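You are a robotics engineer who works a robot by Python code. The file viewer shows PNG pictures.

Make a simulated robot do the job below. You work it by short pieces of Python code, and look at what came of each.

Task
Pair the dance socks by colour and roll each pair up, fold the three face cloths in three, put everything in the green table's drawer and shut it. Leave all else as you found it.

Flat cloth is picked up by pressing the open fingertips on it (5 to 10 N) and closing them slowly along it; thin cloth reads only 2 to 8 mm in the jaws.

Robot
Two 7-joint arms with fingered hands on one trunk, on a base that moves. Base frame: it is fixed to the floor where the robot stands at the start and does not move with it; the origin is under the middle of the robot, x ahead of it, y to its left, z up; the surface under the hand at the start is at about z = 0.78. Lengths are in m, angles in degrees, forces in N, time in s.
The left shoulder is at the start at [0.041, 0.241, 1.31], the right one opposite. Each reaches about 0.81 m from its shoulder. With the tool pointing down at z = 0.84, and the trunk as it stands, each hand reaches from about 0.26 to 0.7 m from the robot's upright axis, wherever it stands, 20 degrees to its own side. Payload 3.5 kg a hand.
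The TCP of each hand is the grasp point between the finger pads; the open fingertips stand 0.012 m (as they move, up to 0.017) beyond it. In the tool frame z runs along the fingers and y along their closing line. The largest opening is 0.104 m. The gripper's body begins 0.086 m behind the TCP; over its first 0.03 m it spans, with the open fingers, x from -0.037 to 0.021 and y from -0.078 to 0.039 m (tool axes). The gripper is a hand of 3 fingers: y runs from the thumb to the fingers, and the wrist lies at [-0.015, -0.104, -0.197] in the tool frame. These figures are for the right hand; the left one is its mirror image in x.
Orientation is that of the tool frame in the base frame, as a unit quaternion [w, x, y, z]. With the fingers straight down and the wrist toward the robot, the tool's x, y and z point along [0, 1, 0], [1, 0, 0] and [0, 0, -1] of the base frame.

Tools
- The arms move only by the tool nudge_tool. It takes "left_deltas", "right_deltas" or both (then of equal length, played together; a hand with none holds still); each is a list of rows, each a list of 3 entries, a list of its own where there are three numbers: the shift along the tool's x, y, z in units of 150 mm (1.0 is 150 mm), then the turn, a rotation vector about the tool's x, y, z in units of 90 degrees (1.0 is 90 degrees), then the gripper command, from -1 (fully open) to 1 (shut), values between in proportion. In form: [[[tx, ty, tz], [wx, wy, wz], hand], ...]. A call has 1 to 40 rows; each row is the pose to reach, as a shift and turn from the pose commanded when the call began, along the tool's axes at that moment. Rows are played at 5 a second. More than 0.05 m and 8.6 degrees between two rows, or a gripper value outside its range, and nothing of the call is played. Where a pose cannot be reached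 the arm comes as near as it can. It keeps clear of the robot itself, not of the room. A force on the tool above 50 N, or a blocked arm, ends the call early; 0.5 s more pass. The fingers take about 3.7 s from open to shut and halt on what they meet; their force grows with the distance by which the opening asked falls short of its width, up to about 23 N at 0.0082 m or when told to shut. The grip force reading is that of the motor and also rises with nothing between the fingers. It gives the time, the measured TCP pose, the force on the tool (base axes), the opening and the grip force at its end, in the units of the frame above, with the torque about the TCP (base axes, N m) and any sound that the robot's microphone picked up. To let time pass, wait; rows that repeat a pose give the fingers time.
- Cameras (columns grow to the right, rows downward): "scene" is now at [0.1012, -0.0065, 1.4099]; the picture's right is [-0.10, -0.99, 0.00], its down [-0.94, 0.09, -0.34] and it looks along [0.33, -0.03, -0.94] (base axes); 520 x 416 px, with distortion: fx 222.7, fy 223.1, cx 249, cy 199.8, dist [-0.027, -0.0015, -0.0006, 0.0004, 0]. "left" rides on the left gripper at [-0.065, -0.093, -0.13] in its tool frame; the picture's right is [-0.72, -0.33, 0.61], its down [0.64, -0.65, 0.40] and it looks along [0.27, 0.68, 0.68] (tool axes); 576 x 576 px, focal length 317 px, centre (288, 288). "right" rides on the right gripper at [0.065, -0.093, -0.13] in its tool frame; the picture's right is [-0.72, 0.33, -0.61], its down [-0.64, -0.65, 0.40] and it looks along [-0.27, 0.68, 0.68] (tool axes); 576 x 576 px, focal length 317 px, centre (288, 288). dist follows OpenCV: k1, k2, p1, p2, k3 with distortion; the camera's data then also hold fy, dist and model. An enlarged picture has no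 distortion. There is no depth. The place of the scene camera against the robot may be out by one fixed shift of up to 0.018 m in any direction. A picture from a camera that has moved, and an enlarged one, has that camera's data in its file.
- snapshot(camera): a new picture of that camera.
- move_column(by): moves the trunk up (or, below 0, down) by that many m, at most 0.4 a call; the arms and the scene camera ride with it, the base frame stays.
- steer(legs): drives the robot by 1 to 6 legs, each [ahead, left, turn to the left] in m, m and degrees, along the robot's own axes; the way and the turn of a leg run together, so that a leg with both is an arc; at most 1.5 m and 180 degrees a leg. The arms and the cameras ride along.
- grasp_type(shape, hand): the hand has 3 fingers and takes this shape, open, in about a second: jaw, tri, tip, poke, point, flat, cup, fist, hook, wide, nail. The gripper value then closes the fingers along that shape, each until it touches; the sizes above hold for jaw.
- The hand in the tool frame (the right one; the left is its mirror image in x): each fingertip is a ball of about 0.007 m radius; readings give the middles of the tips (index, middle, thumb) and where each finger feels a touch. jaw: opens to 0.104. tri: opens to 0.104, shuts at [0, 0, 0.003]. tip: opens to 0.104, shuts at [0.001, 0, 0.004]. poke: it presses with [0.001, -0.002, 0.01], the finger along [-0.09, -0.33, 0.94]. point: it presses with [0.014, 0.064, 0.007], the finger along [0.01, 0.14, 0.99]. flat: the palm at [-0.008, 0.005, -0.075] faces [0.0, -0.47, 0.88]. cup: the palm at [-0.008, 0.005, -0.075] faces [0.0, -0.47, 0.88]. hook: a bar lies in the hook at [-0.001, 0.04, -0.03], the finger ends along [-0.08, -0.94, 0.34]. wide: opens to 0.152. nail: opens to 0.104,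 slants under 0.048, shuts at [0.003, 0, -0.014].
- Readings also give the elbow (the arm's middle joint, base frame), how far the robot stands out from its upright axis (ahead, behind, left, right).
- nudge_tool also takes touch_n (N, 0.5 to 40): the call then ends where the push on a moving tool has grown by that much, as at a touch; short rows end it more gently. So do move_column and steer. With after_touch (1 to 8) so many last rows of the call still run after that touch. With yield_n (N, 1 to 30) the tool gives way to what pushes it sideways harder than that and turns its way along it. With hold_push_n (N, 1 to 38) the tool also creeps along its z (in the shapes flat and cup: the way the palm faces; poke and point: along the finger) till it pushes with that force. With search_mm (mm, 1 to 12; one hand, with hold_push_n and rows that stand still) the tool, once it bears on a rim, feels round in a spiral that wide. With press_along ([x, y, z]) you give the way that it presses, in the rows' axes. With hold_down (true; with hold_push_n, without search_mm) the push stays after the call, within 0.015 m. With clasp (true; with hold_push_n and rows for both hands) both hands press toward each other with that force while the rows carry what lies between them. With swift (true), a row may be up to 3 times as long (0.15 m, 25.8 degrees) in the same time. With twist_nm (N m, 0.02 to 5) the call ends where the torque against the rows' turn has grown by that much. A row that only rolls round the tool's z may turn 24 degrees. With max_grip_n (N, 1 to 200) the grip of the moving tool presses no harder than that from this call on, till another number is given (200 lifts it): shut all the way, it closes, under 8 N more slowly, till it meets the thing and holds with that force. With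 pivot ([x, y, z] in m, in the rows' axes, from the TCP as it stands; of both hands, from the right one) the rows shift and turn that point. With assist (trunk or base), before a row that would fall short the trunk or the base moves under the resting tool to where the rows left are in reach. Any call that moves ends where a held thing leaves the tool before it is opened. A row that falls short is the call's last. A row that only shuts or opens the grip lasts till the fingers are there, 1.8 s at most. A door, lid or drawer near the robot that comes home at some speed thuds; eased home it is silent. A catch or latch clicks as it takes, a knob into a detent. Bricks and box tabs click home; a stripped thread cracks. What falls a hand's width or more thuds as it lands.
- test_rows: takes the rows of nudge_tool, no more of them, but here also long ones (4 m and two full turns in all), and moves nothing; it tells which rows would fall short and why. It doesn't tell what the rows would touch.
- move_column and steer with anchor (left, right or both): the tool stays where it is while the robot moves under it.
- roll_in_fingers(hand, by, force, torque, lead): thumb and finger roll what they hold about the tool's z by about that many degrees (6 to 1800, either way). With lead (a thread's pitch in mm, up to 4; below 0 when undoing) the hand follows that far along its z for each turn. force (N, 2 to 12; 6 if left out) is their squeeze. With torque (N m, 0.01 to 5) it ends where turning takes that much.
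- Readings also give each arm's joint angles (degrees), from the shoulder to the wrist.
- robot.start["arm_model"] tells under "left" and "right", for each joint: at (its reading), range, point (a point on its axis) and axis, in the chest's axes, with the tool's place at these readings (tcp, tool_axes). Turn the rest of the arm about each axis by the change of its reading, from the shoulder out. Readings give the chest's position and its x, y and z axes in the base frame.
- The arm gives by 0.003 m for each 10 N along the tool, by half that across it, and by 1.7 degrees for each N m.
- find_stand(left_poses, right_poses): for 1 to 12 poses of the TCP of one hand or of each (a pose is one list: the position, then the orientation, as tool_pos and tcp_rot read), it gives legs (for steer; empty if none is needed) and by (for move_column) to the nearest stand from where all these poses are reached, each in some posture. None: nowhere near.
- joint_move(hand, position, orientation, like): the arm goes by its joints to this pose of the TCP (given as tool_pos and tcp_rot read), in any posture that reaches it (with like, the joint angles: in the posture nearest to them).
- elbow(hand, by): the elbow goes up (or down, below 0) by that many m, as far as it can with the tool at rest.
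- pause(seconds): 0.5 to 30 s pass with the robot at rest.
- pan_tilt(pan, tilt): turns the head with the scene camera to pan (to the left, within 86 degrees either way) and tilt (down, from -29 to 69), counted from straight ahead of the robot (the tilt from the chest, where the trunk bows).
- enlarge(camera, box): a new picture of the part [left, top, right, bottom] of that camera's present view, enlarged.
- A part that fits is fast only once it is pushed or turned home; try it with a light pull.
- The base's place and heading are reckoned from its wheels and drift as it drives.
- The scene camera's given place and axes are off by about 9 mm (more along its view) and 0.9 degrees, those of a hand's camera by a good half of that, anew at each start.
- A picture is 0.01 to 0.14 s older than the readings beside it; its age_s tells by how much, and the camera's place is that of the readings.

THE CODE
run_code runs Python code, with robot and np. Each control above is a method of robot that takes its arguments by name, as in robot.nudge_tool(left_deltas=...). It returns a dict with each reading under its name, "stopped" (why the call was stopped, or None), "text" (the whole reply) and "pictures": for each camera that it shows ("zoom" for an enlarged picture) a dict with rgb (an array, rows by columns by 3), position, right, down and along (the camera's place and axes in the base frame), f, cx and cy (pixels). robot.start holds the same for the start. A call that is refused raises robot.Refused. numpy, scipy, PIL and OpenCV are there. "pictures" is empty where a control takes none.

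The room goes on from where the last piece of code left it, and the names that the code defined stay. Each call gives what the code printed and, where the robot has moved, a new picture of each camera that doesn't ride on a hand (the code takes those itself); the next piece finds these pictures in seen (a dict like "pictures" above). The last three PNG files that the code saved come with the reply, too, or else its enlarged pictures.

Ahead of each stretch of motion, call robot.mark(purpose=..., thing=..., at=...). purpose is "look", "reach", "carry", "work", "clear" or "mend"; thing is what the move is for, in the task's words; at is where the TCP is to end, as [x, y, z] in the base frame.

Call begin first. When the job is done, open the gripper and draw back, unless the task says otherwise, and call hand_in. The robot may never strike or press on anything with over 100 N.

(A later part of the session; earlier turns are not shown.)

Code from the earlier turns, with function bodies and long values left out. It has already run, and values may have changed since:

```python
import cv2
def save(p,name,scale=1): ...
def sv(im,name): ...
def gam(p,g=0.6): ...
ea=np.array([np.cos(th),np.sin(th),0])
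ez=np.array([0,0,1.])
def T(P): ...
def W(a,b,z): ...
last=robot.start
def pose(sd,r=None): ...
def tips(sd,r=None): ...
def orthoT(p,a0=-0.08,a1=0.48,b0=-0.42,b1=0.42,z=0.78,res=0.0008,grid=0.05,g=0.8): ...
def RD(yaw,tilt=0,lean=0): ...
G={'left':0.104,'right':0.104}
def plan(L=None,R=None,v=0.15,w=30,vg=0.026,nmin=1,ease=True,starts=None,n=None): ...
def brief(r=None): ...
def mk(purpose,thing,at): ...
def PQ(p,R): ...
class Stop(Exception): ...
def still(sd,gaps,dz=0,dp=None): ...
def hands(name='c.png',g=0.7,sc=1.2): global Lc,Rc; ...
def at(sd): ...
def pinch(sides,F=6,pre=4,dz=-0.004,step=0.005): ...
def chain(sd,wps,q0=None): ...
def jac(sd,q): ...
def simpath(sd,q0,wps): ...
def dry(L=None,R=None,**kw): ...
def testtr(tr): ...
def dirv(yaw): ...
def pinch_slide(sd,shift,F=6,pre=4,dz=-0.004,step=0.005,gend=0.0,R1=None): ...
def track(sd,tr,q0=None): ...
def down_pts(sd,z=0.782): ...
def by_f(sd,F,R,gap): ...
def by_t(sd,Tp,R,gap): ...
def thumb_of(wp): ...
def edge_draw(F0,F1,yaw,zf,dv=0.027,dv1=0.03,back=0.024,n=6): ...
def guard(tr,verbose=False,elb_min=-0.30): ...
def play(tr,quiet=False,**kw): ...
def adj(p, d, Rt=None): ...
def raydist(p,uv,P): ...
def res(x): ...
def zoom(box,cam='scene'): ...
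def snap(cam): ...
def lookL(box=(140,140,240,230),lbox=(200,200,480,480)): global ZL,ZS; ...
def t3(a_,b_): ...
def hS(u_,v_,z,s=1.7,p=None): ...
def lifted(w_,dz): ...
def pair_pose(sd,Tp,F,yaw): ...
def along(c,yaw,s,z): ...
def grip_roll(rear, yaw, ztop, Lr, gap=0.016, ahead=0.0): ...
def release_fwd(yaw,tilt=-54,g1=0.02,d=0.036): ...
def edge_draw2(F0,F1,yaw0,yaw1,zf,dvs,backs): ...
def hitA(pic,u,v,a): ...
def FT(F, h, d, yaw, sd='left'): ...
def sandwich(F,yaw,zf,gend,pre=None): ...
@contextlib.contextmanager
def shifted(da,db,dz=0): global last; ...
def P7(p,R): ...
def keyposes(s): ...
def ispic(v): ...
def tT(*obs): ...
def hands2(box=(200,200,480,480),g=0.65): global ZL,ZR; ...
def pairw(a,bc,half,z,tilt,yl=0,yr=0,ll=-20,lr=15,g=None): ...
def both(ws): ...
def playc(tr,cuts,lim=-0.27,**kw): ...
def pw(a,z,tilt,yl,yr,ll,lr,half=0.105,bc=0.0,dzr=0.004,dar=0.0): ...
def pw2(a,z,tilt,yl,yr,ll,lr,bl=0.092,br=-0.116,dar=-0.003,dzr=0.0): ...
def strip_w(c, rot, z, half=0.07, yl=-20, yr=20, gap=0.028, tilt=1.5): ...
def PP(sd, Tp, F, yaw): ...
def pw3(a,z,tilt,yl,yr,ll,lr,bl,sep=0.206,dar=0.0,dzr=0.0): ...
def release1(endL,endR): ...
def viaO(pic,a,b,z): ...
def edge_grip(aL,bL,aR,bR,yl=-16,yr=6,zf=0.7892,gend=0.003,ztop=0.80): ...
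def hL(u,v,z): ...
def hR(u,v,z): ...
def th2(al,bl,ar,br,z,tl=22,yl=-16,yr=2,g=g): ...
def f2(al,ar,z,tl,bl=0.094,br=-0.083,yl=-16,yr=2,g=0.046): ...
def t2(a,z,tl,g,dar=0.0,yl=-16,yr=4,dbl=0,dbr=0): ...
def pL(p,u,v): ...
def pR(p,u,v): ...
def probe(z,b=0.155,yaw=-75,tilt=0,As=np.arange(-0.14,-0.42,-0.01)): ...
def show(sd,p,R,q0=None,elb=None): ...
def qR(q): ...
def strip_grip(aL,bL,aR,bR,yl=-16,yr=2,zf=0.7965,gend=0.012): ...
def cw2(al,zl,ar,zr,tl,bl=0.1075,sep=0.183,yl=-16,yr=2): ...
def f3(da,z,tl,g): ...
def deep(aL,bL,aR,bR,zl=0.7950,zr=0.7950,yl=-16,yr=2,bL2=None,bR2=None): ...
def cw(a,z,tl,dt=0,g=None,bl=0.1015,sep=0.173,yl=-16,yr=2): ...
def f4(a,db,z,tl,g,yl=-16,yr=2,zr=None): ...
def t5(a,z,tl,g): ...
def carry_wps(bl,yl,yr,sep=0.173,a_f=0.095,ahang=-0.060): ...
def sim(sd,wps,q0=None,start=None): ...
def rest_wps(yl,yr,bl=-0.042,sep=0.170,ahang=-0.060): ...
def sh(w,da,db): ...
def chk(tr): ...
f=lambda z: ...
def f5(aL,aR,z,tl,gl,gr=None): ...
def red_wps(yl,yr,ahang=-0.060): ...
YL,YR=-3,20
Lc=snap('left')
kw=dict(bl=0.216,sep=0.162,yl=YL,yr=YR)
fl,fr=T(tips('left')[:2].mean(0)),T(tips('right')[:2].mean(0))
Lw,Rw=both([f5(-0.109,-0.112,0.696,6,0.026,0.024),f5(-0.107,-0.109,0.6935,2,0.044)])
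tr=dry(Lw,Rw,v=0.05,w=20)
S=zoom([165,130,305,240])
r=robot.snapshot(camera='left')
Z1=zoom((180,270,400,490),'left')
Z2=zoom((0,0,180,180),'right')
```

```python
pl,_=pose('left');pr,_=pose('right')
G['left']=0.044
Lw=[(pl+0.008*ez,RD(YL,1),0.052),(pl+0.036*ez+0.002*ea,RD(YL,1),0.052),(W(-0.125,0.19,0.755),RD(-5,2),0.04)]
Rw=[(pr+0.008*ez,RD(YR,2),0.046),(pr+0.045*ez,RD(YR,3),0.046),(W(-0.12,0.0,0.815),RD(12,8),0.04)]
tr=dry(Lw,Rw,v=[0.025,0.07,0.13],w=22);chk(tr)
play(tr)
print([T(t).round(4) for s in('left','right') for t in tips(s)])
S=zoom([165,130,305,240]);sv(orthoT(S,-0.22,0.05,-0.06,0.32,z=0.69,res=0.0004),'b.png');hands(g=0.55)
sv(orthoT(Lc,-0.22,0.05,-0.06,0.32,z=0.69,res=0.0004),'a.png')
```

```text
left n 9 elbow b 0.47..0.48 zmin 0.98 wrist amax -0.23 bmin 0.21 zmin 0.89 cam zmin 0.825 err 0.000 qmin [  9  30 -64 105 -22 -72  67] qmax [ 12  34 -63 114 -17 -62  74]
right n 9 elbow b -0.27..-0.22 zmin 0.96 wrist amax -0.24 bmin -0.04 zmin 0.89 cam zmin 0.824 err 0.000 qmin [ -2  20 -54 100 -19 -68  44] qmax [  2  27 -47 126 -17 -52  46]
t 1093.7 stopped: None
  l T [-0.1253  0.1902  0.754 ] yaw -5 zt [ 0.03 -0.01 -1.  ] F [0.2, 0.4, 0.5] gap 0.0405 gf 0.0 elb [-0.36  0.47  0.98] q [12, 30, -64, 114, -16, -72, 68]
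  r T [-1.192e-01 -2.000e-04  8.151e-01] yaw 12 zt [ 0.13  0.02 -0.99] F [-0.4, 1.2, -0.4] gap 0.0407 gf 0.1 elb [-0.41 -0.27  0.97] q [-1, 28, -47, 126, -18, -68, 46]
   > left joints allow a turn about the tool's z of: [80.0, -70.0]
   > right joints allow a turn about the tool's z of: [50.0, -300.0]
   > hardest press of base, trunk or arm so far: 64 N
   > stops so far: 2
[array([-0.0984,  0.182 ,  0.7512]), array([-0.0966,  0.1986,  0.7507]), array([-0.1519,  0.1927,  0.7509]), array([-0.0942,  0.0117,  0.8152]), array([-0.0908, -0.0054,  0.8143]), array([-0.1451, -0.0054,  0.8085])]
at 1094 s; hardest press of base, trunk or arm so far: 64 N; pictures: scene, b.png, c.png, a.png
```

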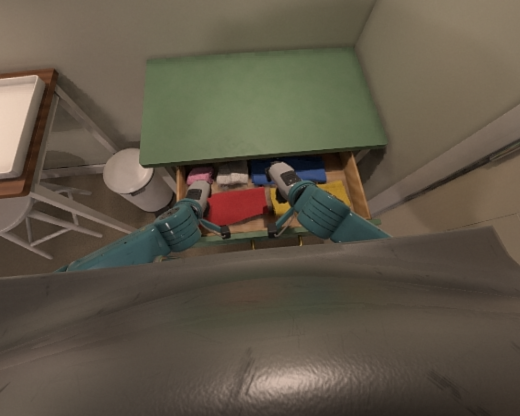

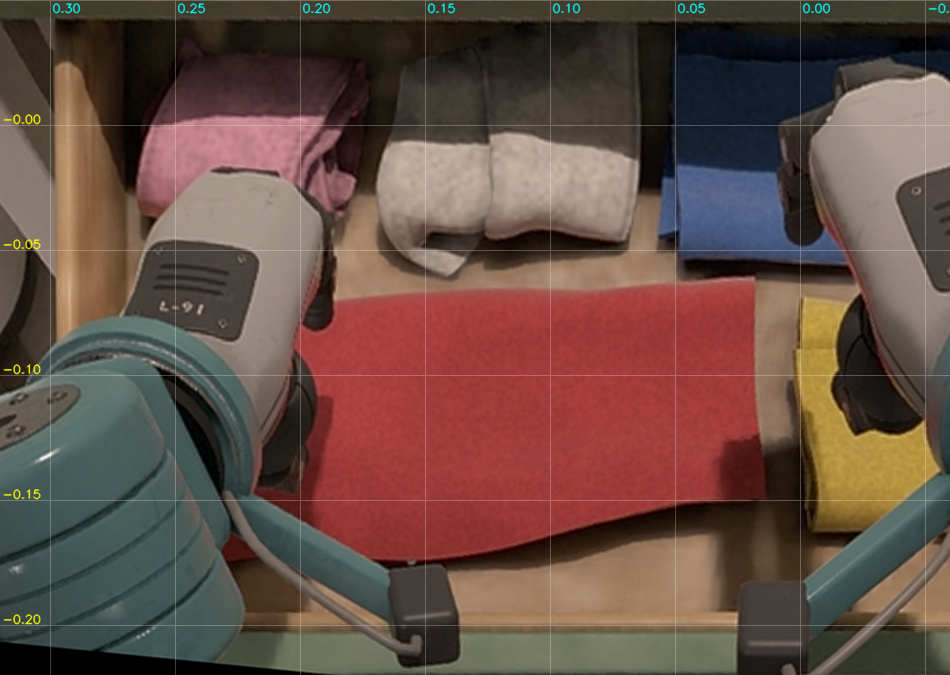

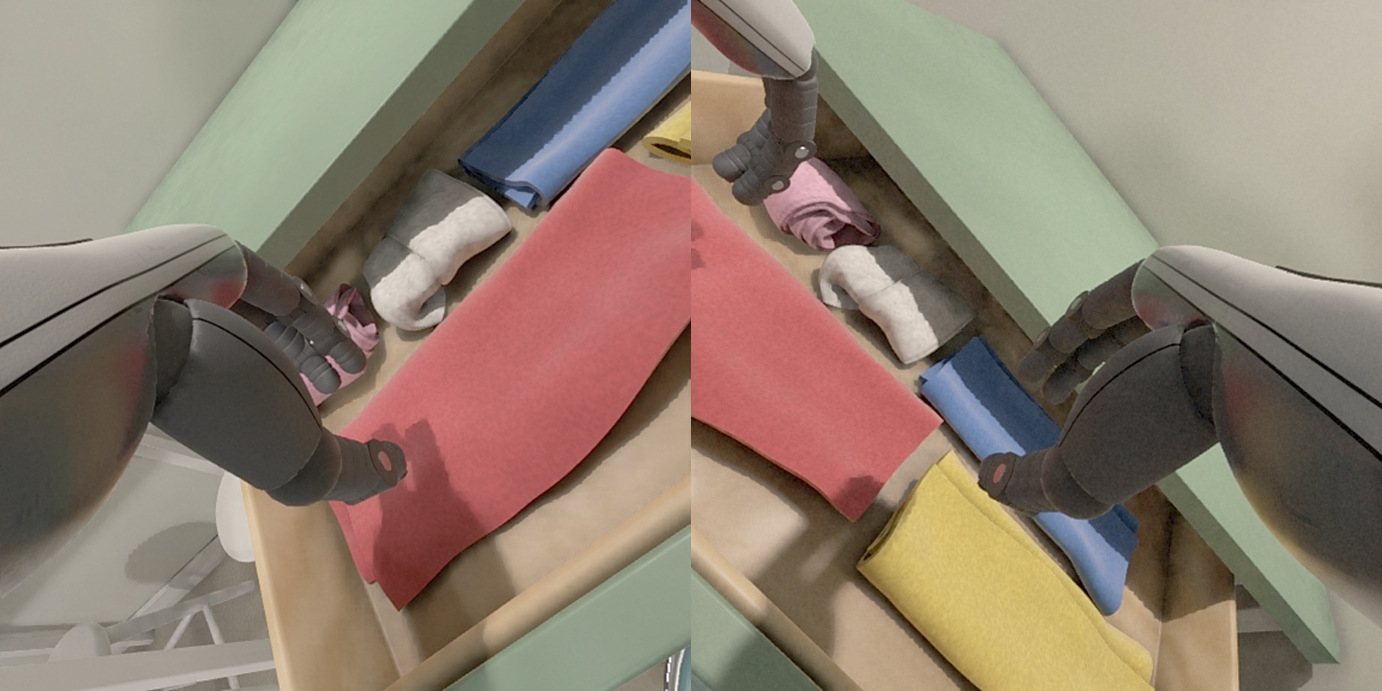

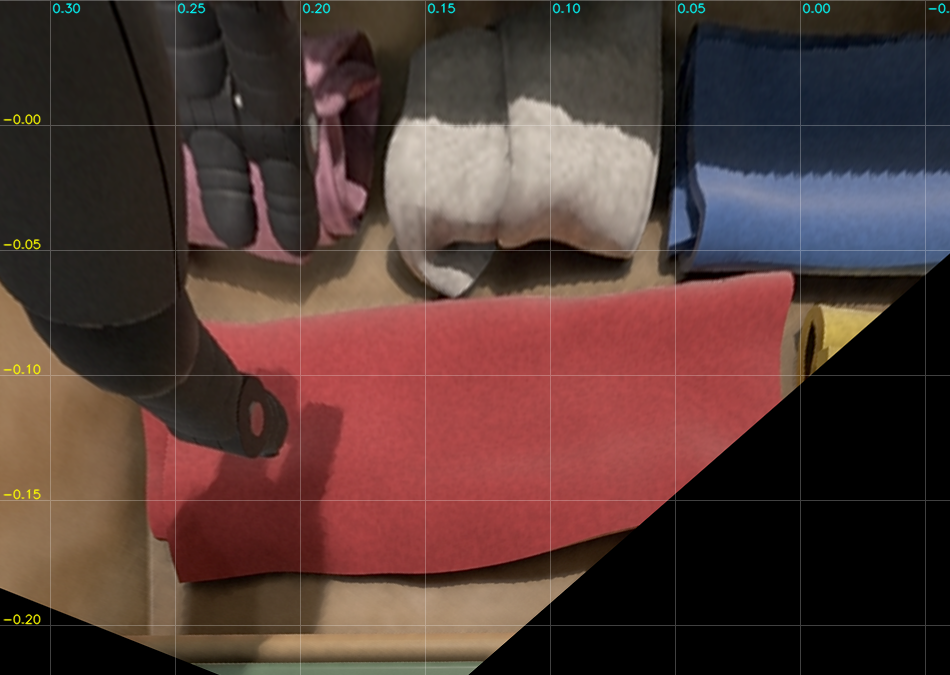

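```python
Rs=RD(-4,-5)
st=by_f('left',W(-0.122,0.172,0.692),Rs,0.020)
wl=[by_f('left',W(-0.120,0.174,0.722),Rs,0.022),by_f('left',W(-0.122,0.172,0.694),Rs,0.020)]
tr=dry(wl,None,v=[0.07,0.04],w=22);chk(tr);print(T(st[0]))
mk('work','red face cloth',by_f('left',W(-0.098,0.172,0.69),Rs,0.020)[0])
play(tr,quiet=True)
st=by_f('left',W(-0.122,0.172,0.6885),Rs,0.020)
tr1=plan(L=[by_f('left',W(-0.100,0.172,0.6885),Rs,0.020)],v=0.02,starts={'left':st})
tr={'left':[st]*3+tr1['left']}
play(tr,hold_push_n=7)
print([T(t).round(4) for t in tips('left')])
S=zoom([165,130,305,240]);sv(orthoT(S,-0.22,0.05,-0.06,0.32,z=0.69,res=0.0004),'b.png');hands(g=0.55)
sv(orthoT(Lc,-0.22,0.05,-0.06,0.32,z=0.69,res=0.0004),'a.png')
```

```text
left n 8 elbow b 0.43..0.46 zmin 0.97 wrist amax -0.22 bmin 0.19 zmin 0.90 cam zmin 0.837 err 0.000 qmin [ 12  24 -65 101 -16 -73  66] qmax [ 13  29 -64 113 -11 -68  68]
[-0.13901001  0.17118457  0.69719371]
t 1098.2 stopped: None
  l T [-0.1177  0.1698  0.6942] yaw -4 zt [-0.09  0.01 -1.  ] F [-2.5, 1.1, 8.8] gap 0.0189 gf 0.1 elb [-0.34  0.43  0.97] q [15, 22, -64, 97, -11, -66, 66]
  r T [-0.1199  0.      0.8151] yaw 12 zt [ 0.13  0.02 -0.99] F [-0.5, 1.4, -0.6] gap 0.0407 gf 0.0 elb [-0.41 -0.27  0.97] q [-1, 27, -47, 126, -18, -68, 46]
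   > left joints allow a turn about the tool's z of: [70.0, -60.0]
   > hardest press of base, trunk or arm so far: 64 N
   > stops so far: 2
[array([-0.1016,  0.1629,  0.6889]), array([-0.1   ,  0.1793,  0.6877]), array([-0.1355,  0.1712,  0.6927])]
at 1098 s; hardest press of base, trunk or arm so far: 64 N; pictures: scene, b.png, c.png, a.png
```

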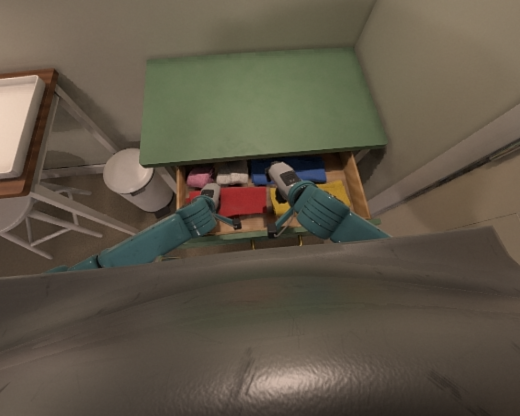

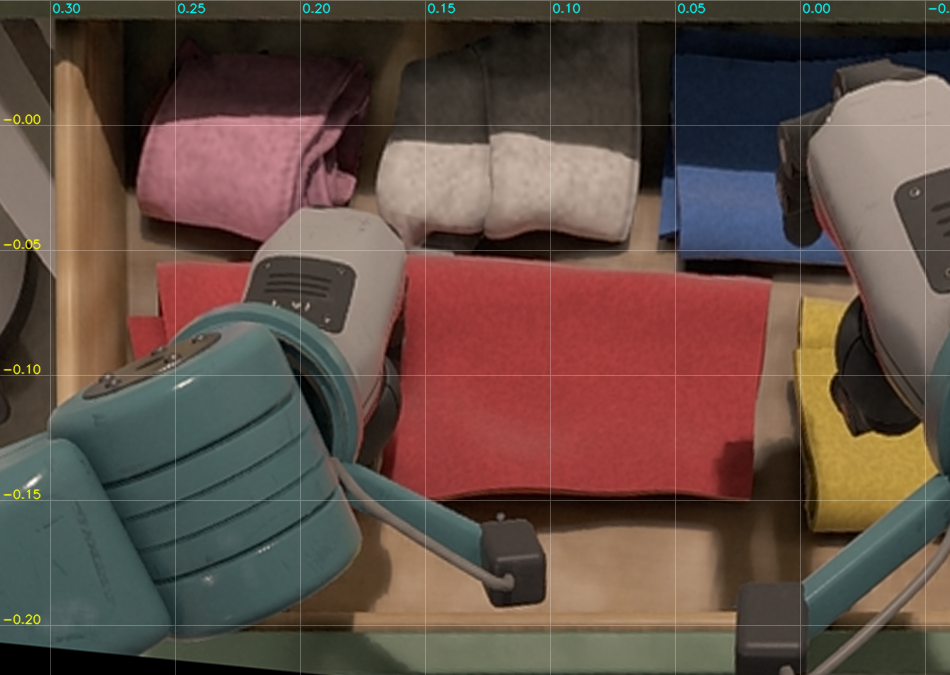

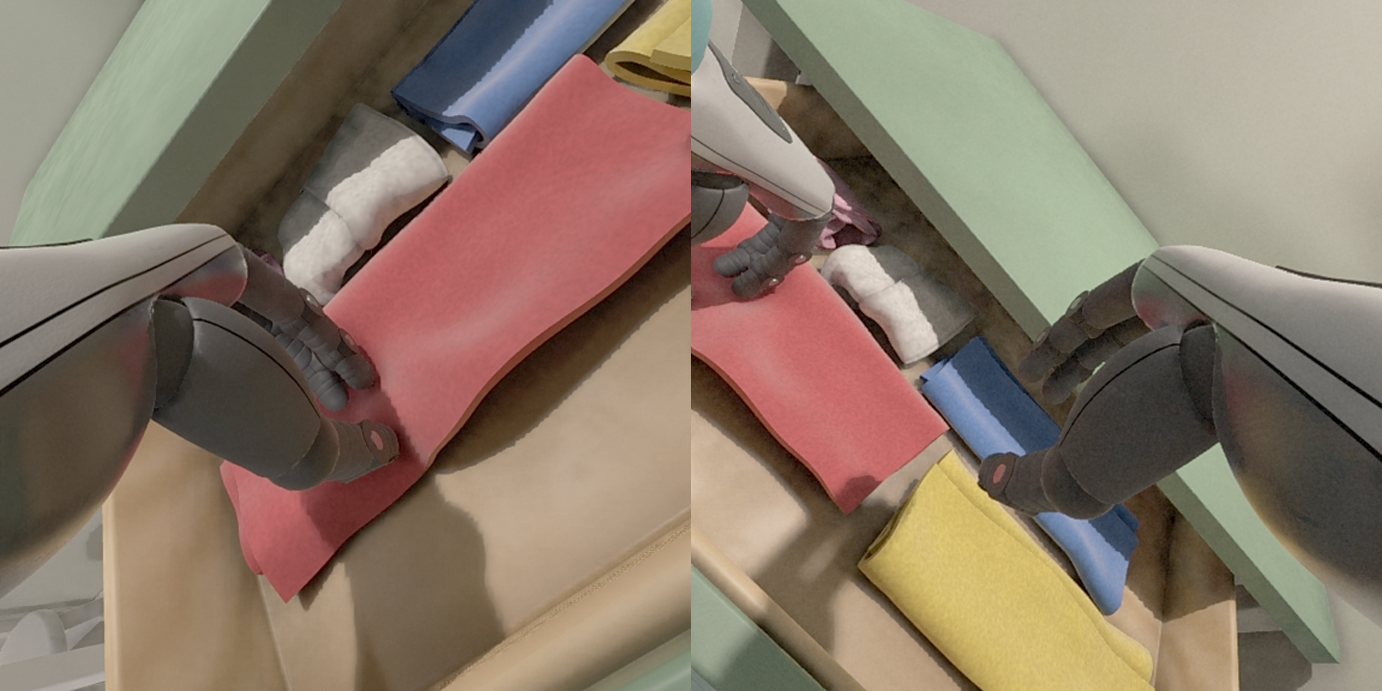

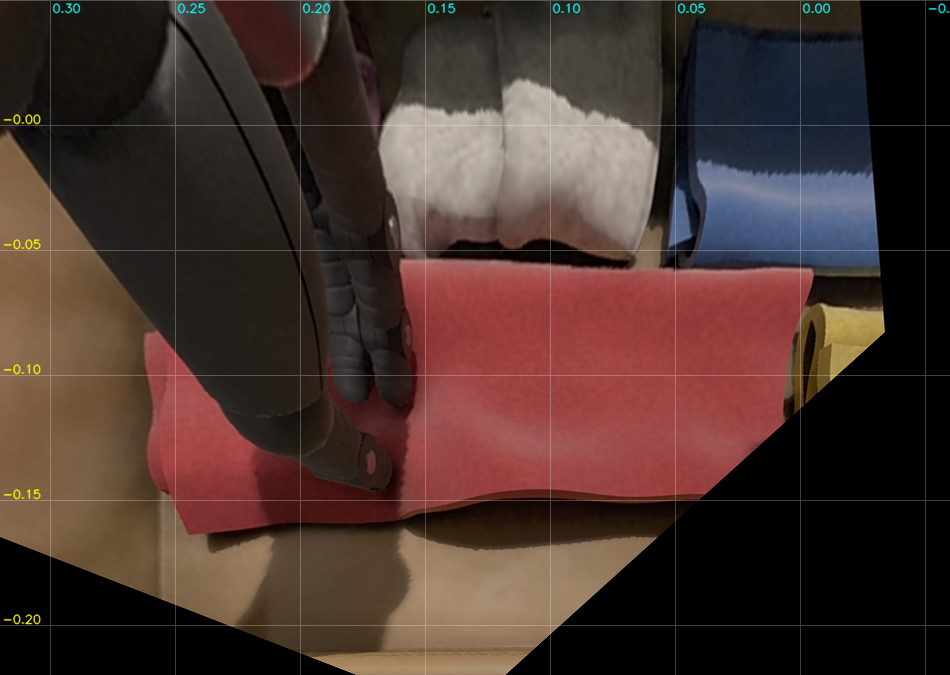

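```python
pl,_=pose('left')
wl=[(pl+0.025*ez,RD(-4,-3),0.026),(W(-0.118,0.185,0.765),RD(-4,0),0.036)]
tr=dry(wl,None,v=[0.05,0.1],w=22);chk(tr)
mk('clear','red face cloth',wl[-1][0])
play(tr)
S=zoom([165,130,305,240]);Lc=snap('left');Rc=snap('right')
ims=[]
for z in (0.688,0.698):
    ims.append(np.vstack([orthoT(p_,-0.2,-0.02,-0.02,0.29,z=z,res=0.0004,grid=0.02) for p_ in (S,Lc)]))
sv(np.hstack(ims),'a.png');hands(g=0.55)
```

```text
left n 7 elbow b 0.42..0.46 zmin 0.97 wrist amax -0.20 bmin 0.19 zmin 0.90 cam zmin 0.831 err 0.000 qmin [ 13  22 -64  97 -13 -75  64] qmax [ 14  28 -62 115 -12 -66  66]
t 1100.0 stopped: None
  l T [-0.1176  0.1868  0.7651] yaw -4 zt [-0. -0. -1.] F [0.3, 0.3, 0.2] gap 0.0347 gf 0.0 elb [-0.35  0.46  0.98] q [13, 29, -62, 115, -12, -75, 64]
  r T [-0.1194  0.      0.815 ] yaw 12 zt [ 0.13  0.02 -0.99] F [-0.3, 1.2, -0.7] gap 0.0407 gf 0.2 elb [-0.41 -0.27  0.97] q [-1, 28, -47, 126, -18, -68, 46]
   > left joints allow a turn about the tool's z of: [270.0, -70.0]
   > hardest press of base, trunk or arm so far: 64 N
   > stops so far: 2
at 1100 s; hardest press of base, trunk or arm so far: 64 N; pictures: scene, a.png, c.png
```

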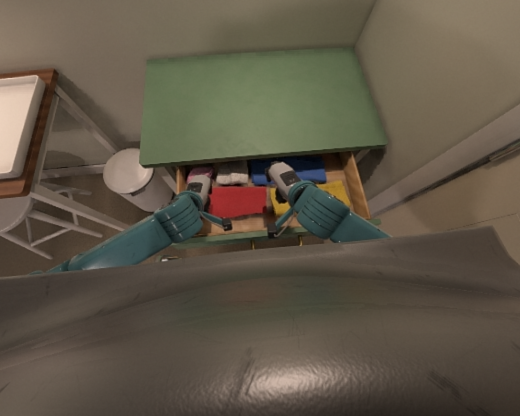

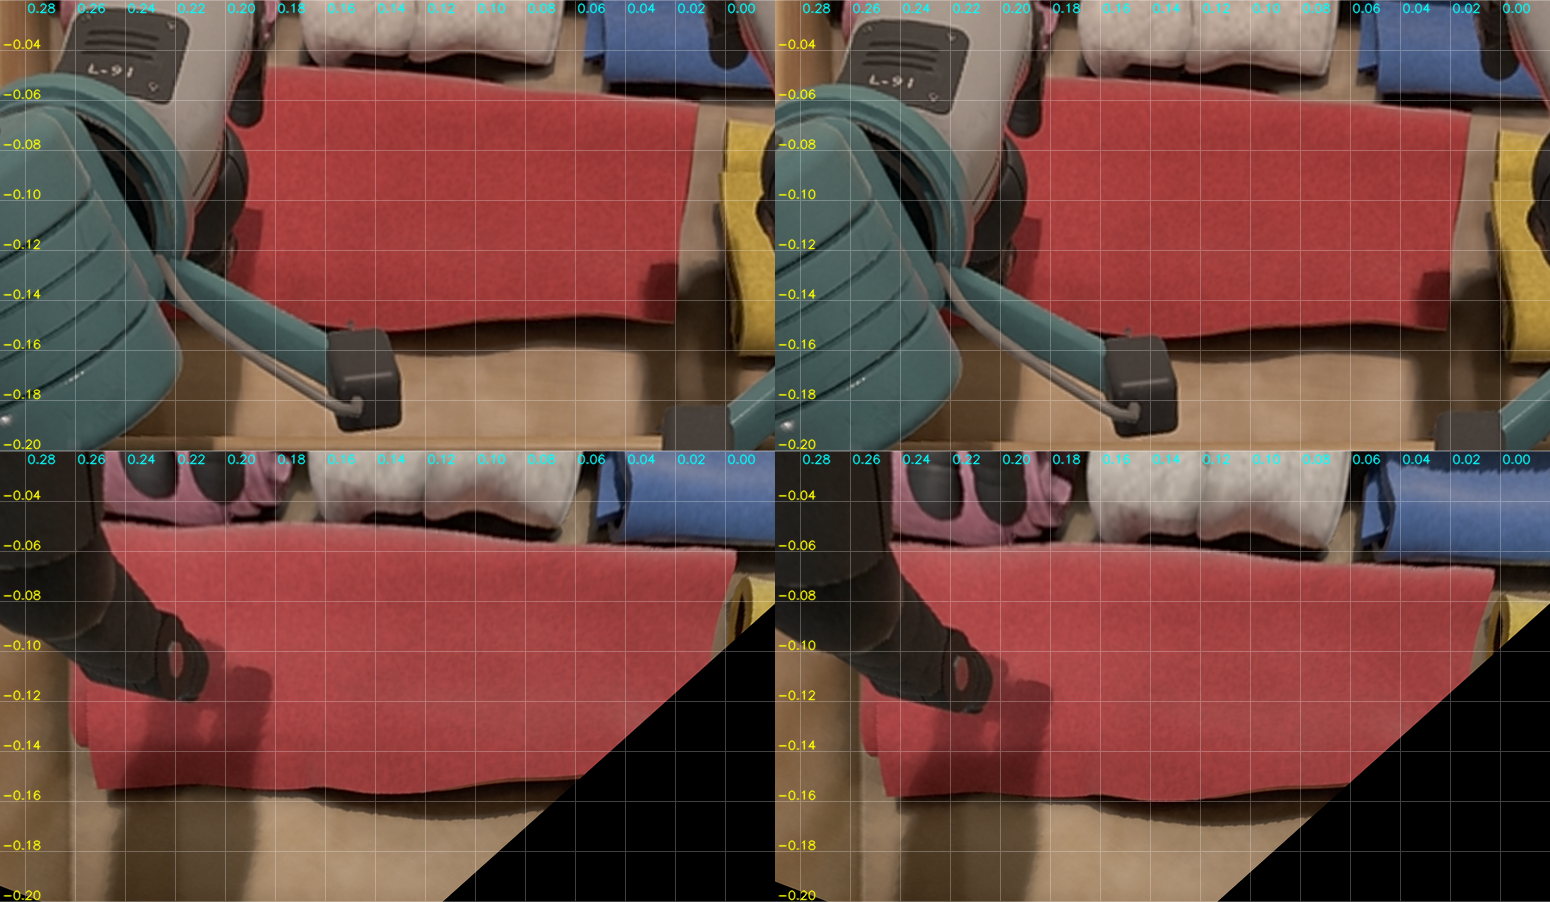

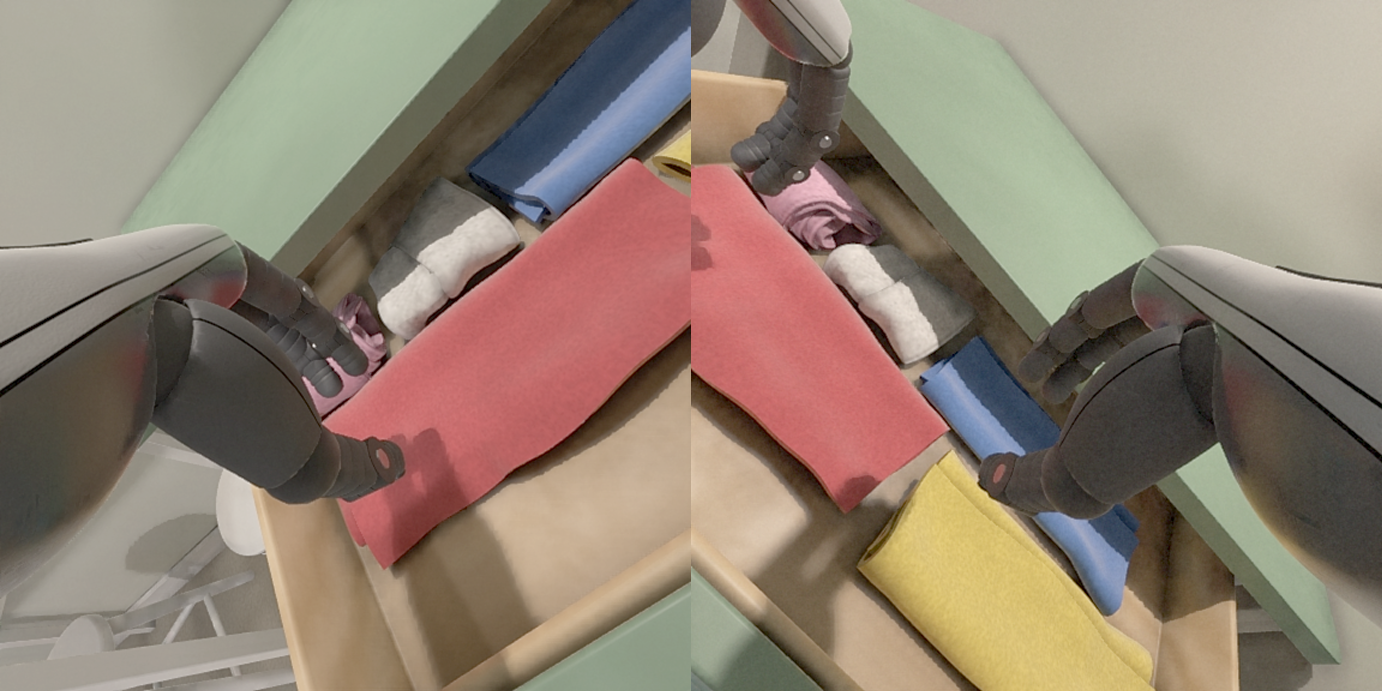

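```python
Y=-2
wl=[PP('left',(-0.170,0.722),(-0.088,0.135,0.726),Y),PP('left',(-0.172,0.686),(-0.088,0.132,0.692),Y)]
for w_ in wl: print(T(w_[0]).round(3),round(w_[2],3))
tr=dry(wl,None,v=[0.08,0.04],w=22);chk(tr)
mk('work','red face cloth',PP('left',(-0.131,0.685),(-0.068,0.15,0.6905),Y)[0])
play(tr,touch_n=6)
print([T(t).round(4) for t in tips('left')])
Z1=zoom((220,240,480,500),'left');save(gam(Z1,0.5),'a.png',1.5)
```

```text
[-0.129  0.134  0.728] 0.067
[-0.13   0.131  0.693] 0.069
left n 12 elbow b 0.40..0.45 zmin 0.95 wrist amax -0.22 bmin 0.15 zmin 0.88 cam zmin 0.816 err 0.000 qmin [ 11  16 -68  94 -29 -75  65] qmax [ 13  27 -63 114 -14 -66  76]
t 1104.4 stopped: None
  l T [-0.1303  0.1316  0.6929] yaw -2 zt [ 0.07 -0.   -1.  ] F [-0.2, 0.4, 2.2] gap 0.0693 gf 0.0 elb [-0.36  0.4   0.96] q [11, 16, -68, 94, -29, -66, 76]
  r T [-0.1195  0.      0.815 ] yaw 12 zt [ 0.13  0.02 -0.99] F [-0.5, 1.5, -0.5] gap 0.0407 gf 0.0 elb [-0.41 -0.27  0.97] q [-1, 27, -47, 126, -18, -68, 46]
   > left joints allow a turn about the tool's z of: [100.0, -40.0]
   > hardest press of base, trunk or arm so far: 64 N
   > stops so far: 2
[array([-0.0887,  0.1251,  0.6916]), array([-0.0884,  0.1412,  0.691 ]), array([-0.1717,  0.1329,  0.6877])]
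at 1104 s; hardest press of base, trunk or arm so far: 64 N; pictures: scene, a.png
```

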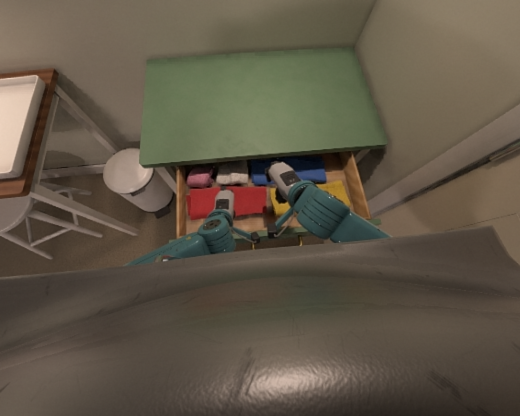

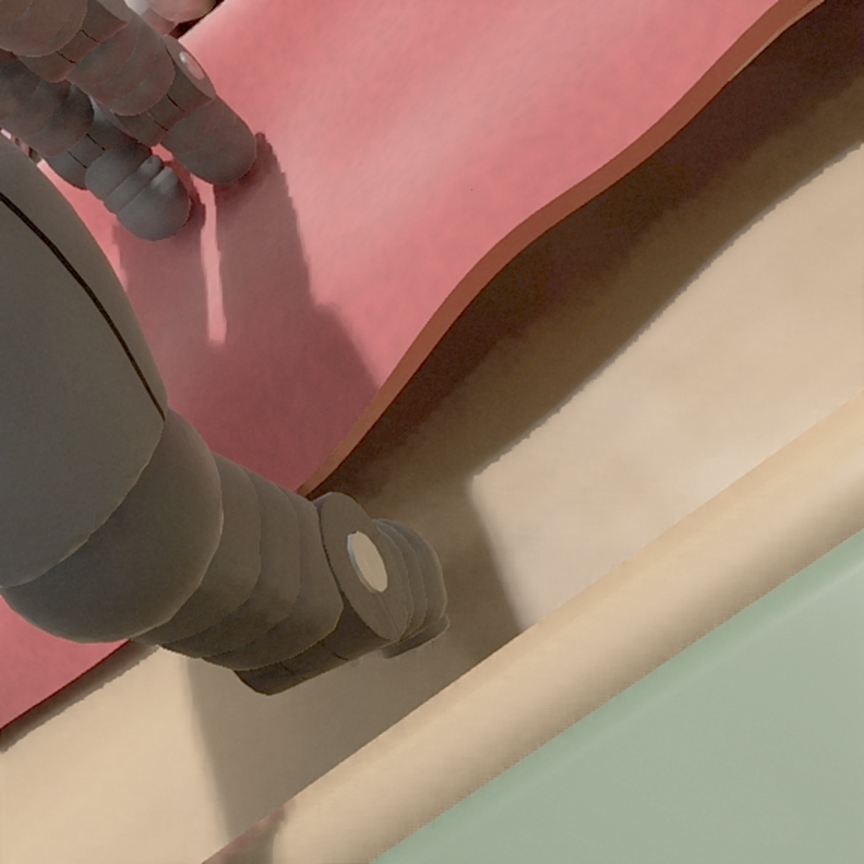

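```python
F=(-0.088,0.132,0.6915)
wl=[PP('left',(-0.155,0.685),F,Y),PP('left',(-0.149,0.696),F,Y),PP('left',(-0.141,0.705),F,Y),PP('left',(-0.130,0.703),F,Y)]
tr=dry(wl,None,v=0.03,w=18,vg=0.018);tr['left']+=[tr['left'][-1]];chk(tr)
play(tr)
print([T(t).round(4) for t in tips('left')])
Z1=zoom((220,240,480,500),'left');save(gam(Z1,0.5),'a.png',1.5);hands(g=0.55)
```

```text
left n 15 elbow b 0.38..0.40 zmin 0.95 wrist amax -0.16 bmin 0.15 zmin 0.88 cam zmin 0.813 err 0.000 qmin [ 11  13 -68  90 -30 -75  59] qmax [ 20  16 -61  94   1 -65  77]
t 1108.6 stopped: None
  l T [-0.1081  0.1309  0.6999] yaw -2 zt [-0.26  0.01 -0.96] F [0.8, -0.5, 2.8] gap 0.0223 gf 1.3 elb [-0.31  0.38  0.96] q [20, 12, -60, 90, 0, -75, 59]
  r T [-0.1195  0.      0.8149] yaw 12 zt [ 0.13  0.02 -0.99] F [-0.4, 1.4, -0.6] gap 0.0407 gf 0.1 elb [-0.41 -0.27  0.97] q [-1, 27, -47, 126, -18, -68, 46]
   > left joints allow a turn about the tool's z of: [130.0, -40.0]
   > hardest press of base, trunk or arm so far: 64 N
   > stops so far: 2
[array([-0.0924,  0.1249,  0.6914]), array([-0.0904,  0.1414,  0.6909]), array([-0.1251,  0.1316,  0.7018])]
at 1109 s; hardest press of base, trunk or arm so far: 64 N; pictures: scene, a.png, c.png
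```

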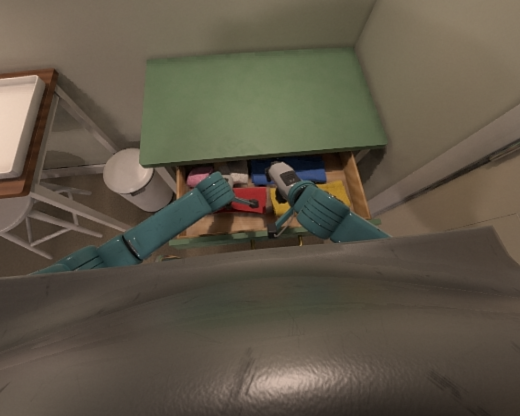

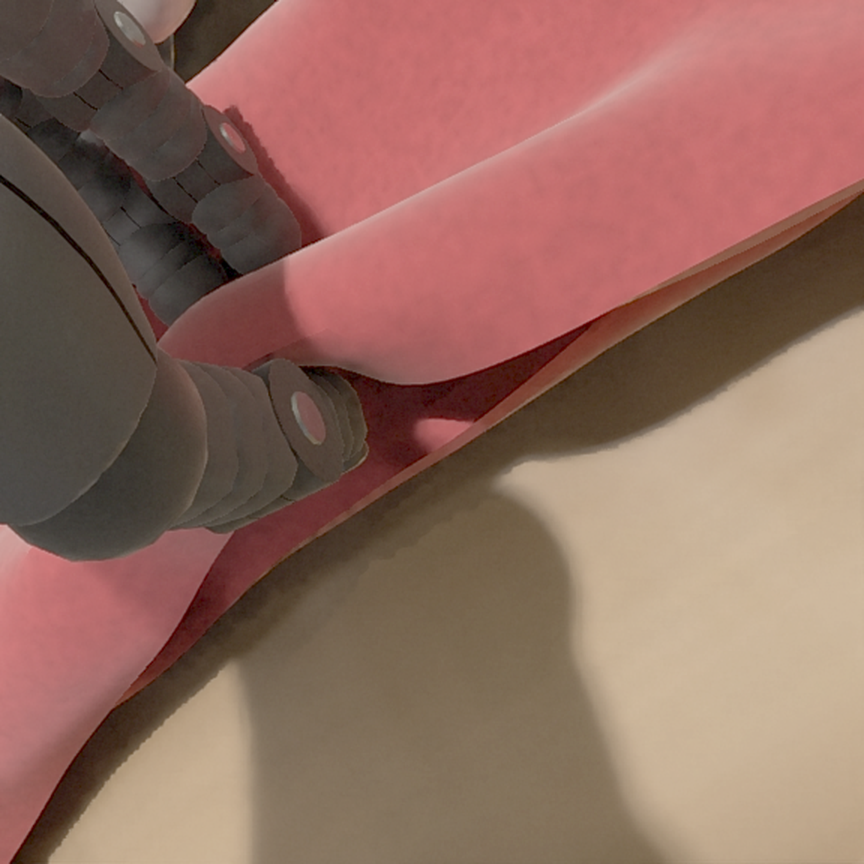

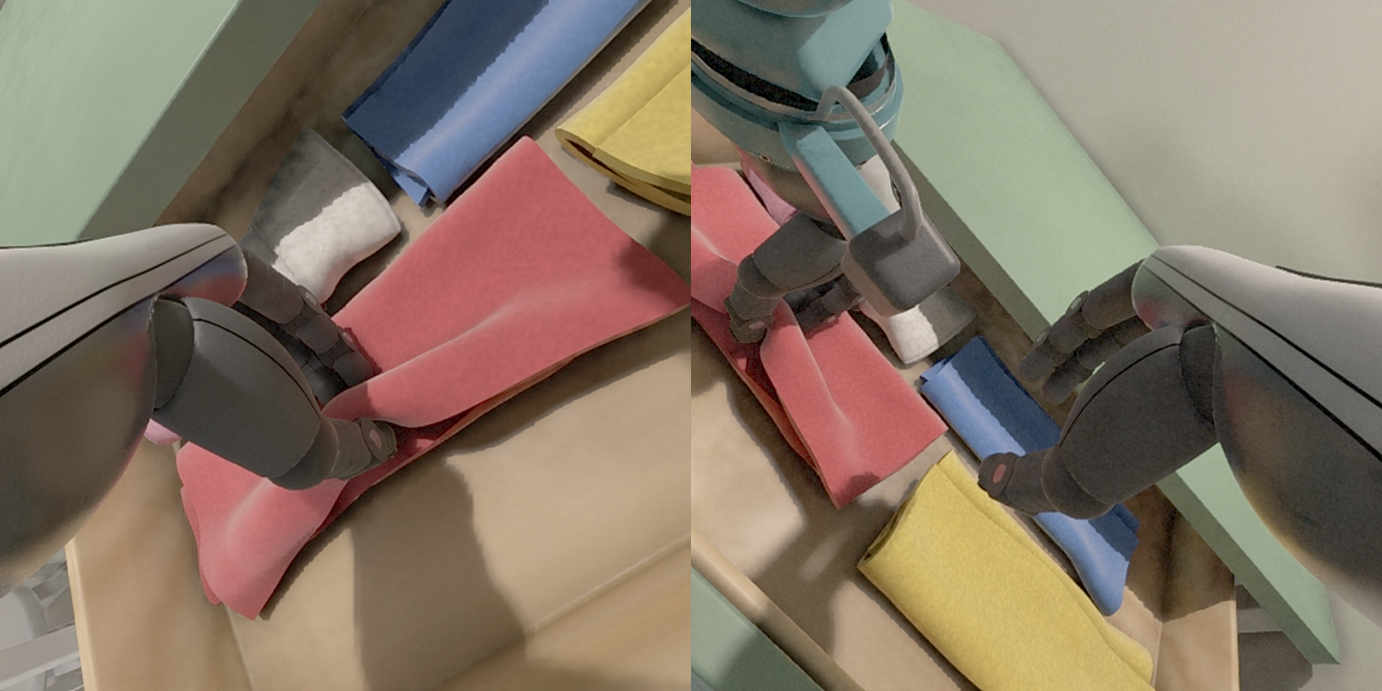

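```python
wl=[PP('left',(-0.133,0.685),(-0.088,0.132,0.6915),Y)]
tr=dry(wl,None,v=0.03,w=18,vg=0.018);tr['left']+=[tr['left'][-1]];chk(tr)
play(tr)
print([T(t).round(4) for t in tips('left')])
Z0=zoom((220,240,480,500),'left')
wl=[PP('left',(-0.133,0.685),(-0.069,0.132,0.6912),Y)]
tr=dry(wl,None,v=0.02,w=18,vg=0.015);tr['left']+=[tr['left'][-1]];chk(tr)
play(tr)
print([T(t).round(4) for t in tips('left')])
Z1=zoom((220,240,480,500),'left')
sv(np.hstack([cv2.resize(np.asarray(gam(z,0.5)['rgb']),None,fx=1.3,fy=1.3) for z in (Z0,Z1)]),'a.png');hands(g=0.55)
S=zoom([165,130,305,240]);sv(np.vstack([orthoT(p_,-0.2,-0.02,-0.02,0.29,z=0.693,res=0.0004,grid=0.02) for p_ in (S,Lc)]),'b.png')
```

```text
left n 8 elbow b 0.38..0.39 zmin 0.95 wrist amax -0.16 bmin 0.15 zmin 0.87 cam zmin 0.807 err 0.000 qmin [ 11  13 -67  90 -34 -74  60] qmax [ 19  15 -61  92  -2 -63  78]
t 1111.1 stopped: None
  l T [-0.1108  0.1305  0.6933] yaw -2 zt [ 0.14 -0.01 -0.99] F [0.4, 0.2, 0.9] gap 0.0317 gf 0.1 elb [-0.36  0.39  0.95] q [11, 15, -67, 91, -34, -63, 79]
  r T [-0.1194  0.      0.8149] yaw 12 zt [ 0.13  0.02 -0.99] F [-0.7, 1.1, -0.6] gap 0.0407 gf 0.1 elb [-0.41 -0.27  0.97] q [-1, 27, -47, 126, -18, -68, 46]
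   > left joints allow a turn about the tool's z of: [100.0, -40.0]
   > hardest press of base, trunk or arm so far: 64 N
   > stops so far: 2
[array([-0.088 ,  0.1237,  0.692 ]), array([-0.0878,  0.1409,  0.6927]), array([-0.1334,  0.1306,  0.6872])]
left n 8 elbow b 0.39..0.39 zmin 0.95 wrist amax -0.22 bmin 0.15 zmin 0.87 cam zmin 0.809 err 0.000 qmin [ 11  15 -67  90 -33 -63  75] qmax [ 13  15 -66  91 -29 -63  79]
t 1113.4 stopped: None
  l T [-0.1005  0.131   0.6919] yaw -2 zt [ 0.1   0.   -0.99] F [0.5, 0.5, 2.4] gap 0.0502 gf 0.0 elb [-0.35  0.39  0.96] q [13, 15, -66, 90, -29, -63, 75]
  r T [-0.1195  0.      0.8149] yaw 12 zt [ 0.13  0.02 -0.99] F [-0.5, 1.4, -0.6] gap 0.0407 gf 0.0 elb [-0.41 -0.27  0.97] q [-1, 27, -47, 126, -18, -68, 46]
   > left joints allow a turn about the tool's z of: [100.0, -40.0]
   > hardest press of base, trunk or arm so far: 64 N
   > stops so far: 2
[array([-0.0674,  0.1238,  0.6915]), array([-0.0668,  0.1411,  0.6913]), array([-0.1326,  0.1327,  0.6854])]
at 1113 s; hardest press of base, trunk or arm so far: 64 N; pictures: scene, a.png, c.png, b.png
```

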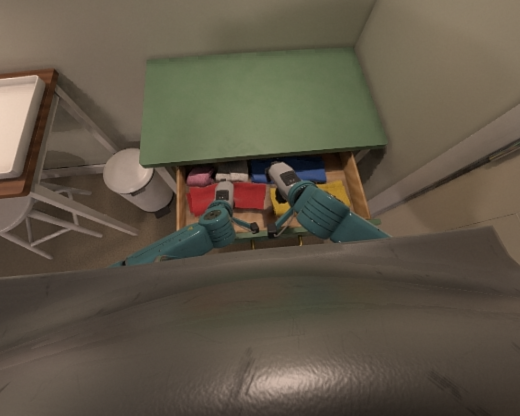

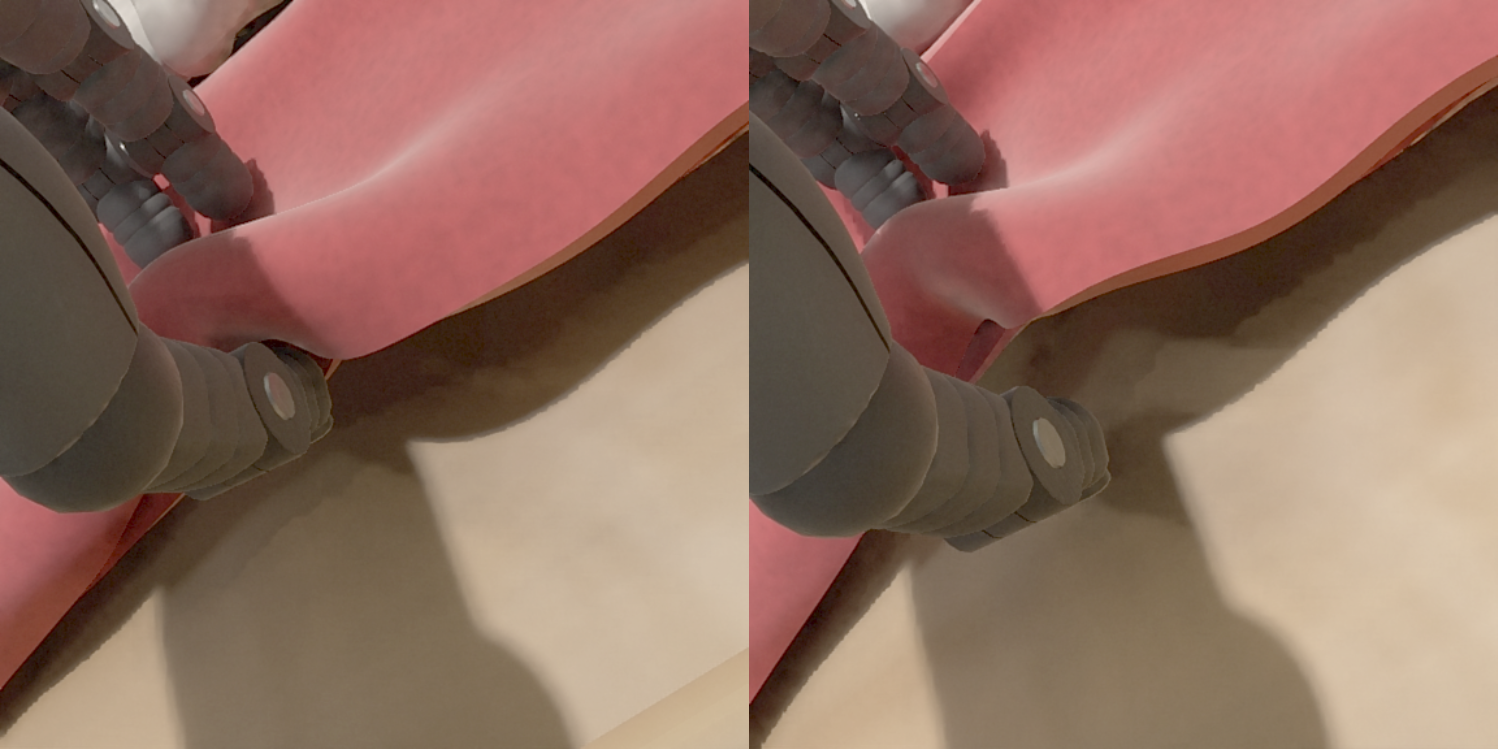

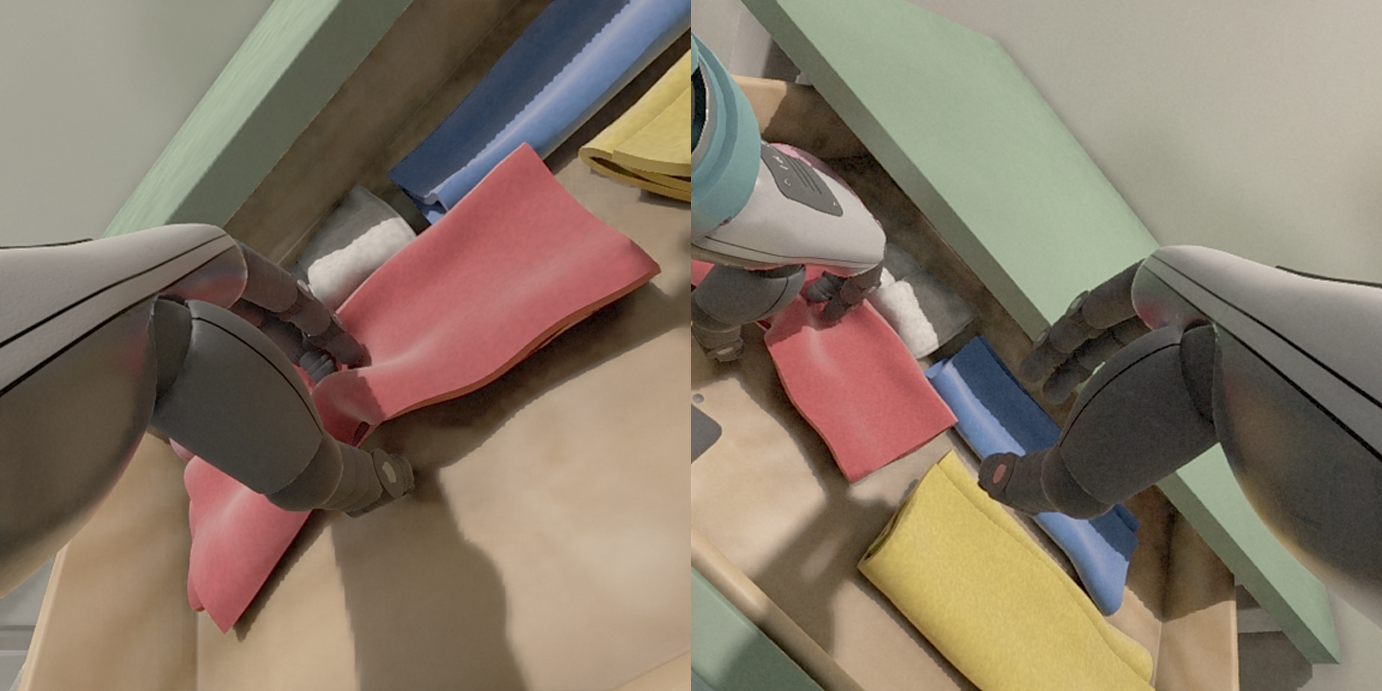

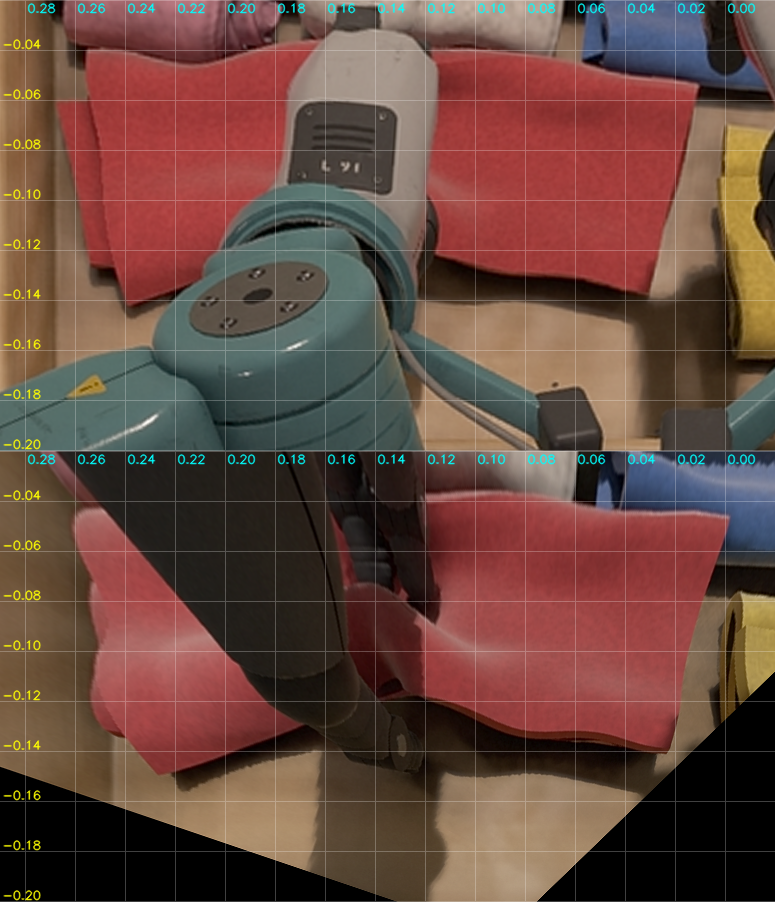

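```python
brief()
pl,_=pose('left')
wl=[(pl+0.03*ez-0.002*ea,RD(-2,5),0.052),(W(-0.112,0.16,0.77),RD(-4,3),0.046)]
tr=dry(wl,None,v=[0.04,0.1],w=22);chk(tr)
mk('clear','red face cloth',wl[-1][0])
play(tr)
S=zoom([165,130,305,240]);hands(g=0.55)
sv(np.vstack([orthoT(p_,-0.2,0.02,-0.02,0.29,z=0.693,res=0.0004,grid=0.02) for p_ in (S,Lc)]),'b.png')
```

```text
t 1113.4 stopped: None
  l T [-0.1005  0.131   0.6919] yaw -2 zt [ 0.1   0.   -0.99] F [0.5, 0.5, 2.4] gap 0.0502 gf 0.0 elb [-0.35  0.39  0.96] q [13, 15, -66, 90, -29, -63, 75]
  r T [-0.1195  0.      0.8149] yaw 12 zt [ 0.13  0.02 -0.99] F [-0.5, 1.4, -0.6] gap 0.0407 gf 0.0 elb [-0.41 -0.27  0.97] q [-1, 27, -47, 126, -18, -68, 46]
   > left joints allow a turn about the tool's z of: [100.0, -40.0]
   > hardest press of base, trunk or arm so far: 64 N
   > stops so far: 2
left n 8 elbow b 0.39..0.43 zmin 0.96 wrist amax -0.22 bmin 0.15 zmin 0.88 cam zmin 0.812 err 0.000 qmin [ 13  15 -66  90 -29 -76  65] qmax [ 13  24 -63 113 -18 -64  75]
t 1115.4 stopped: None
  l T [-0.1119  0.1608  0.7706] yaw -4 zt [ 0.05 -0.01 -1.  ] F [0.3, 0.1, -0.4] gap 0.0451 gf 0.0 elb [-0.35  0.44  0.97] q [13, 24, -63, 113, -18, -76, 64]
  r T [-0.1195  0.      0.8149] yaw 12 zt [ 0.13  0.02 -0.99] F [-0.4, 1.4, -0.6] gap 0.0407 gf 0.0 elb [-0.41 -0.27  0.97] q [-1, 28, -47, 126, -18, -68, 46]
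   > left joints allow a turn about the tool's z of: [280.0, -60.0]
   > hardest press of base, trunk or arm so far: 64 N
   > stops so far: 2
at 1115 s; hardest press of base, trunk or arm so far: 64 N; pictures: scene, c.png, b.png
```

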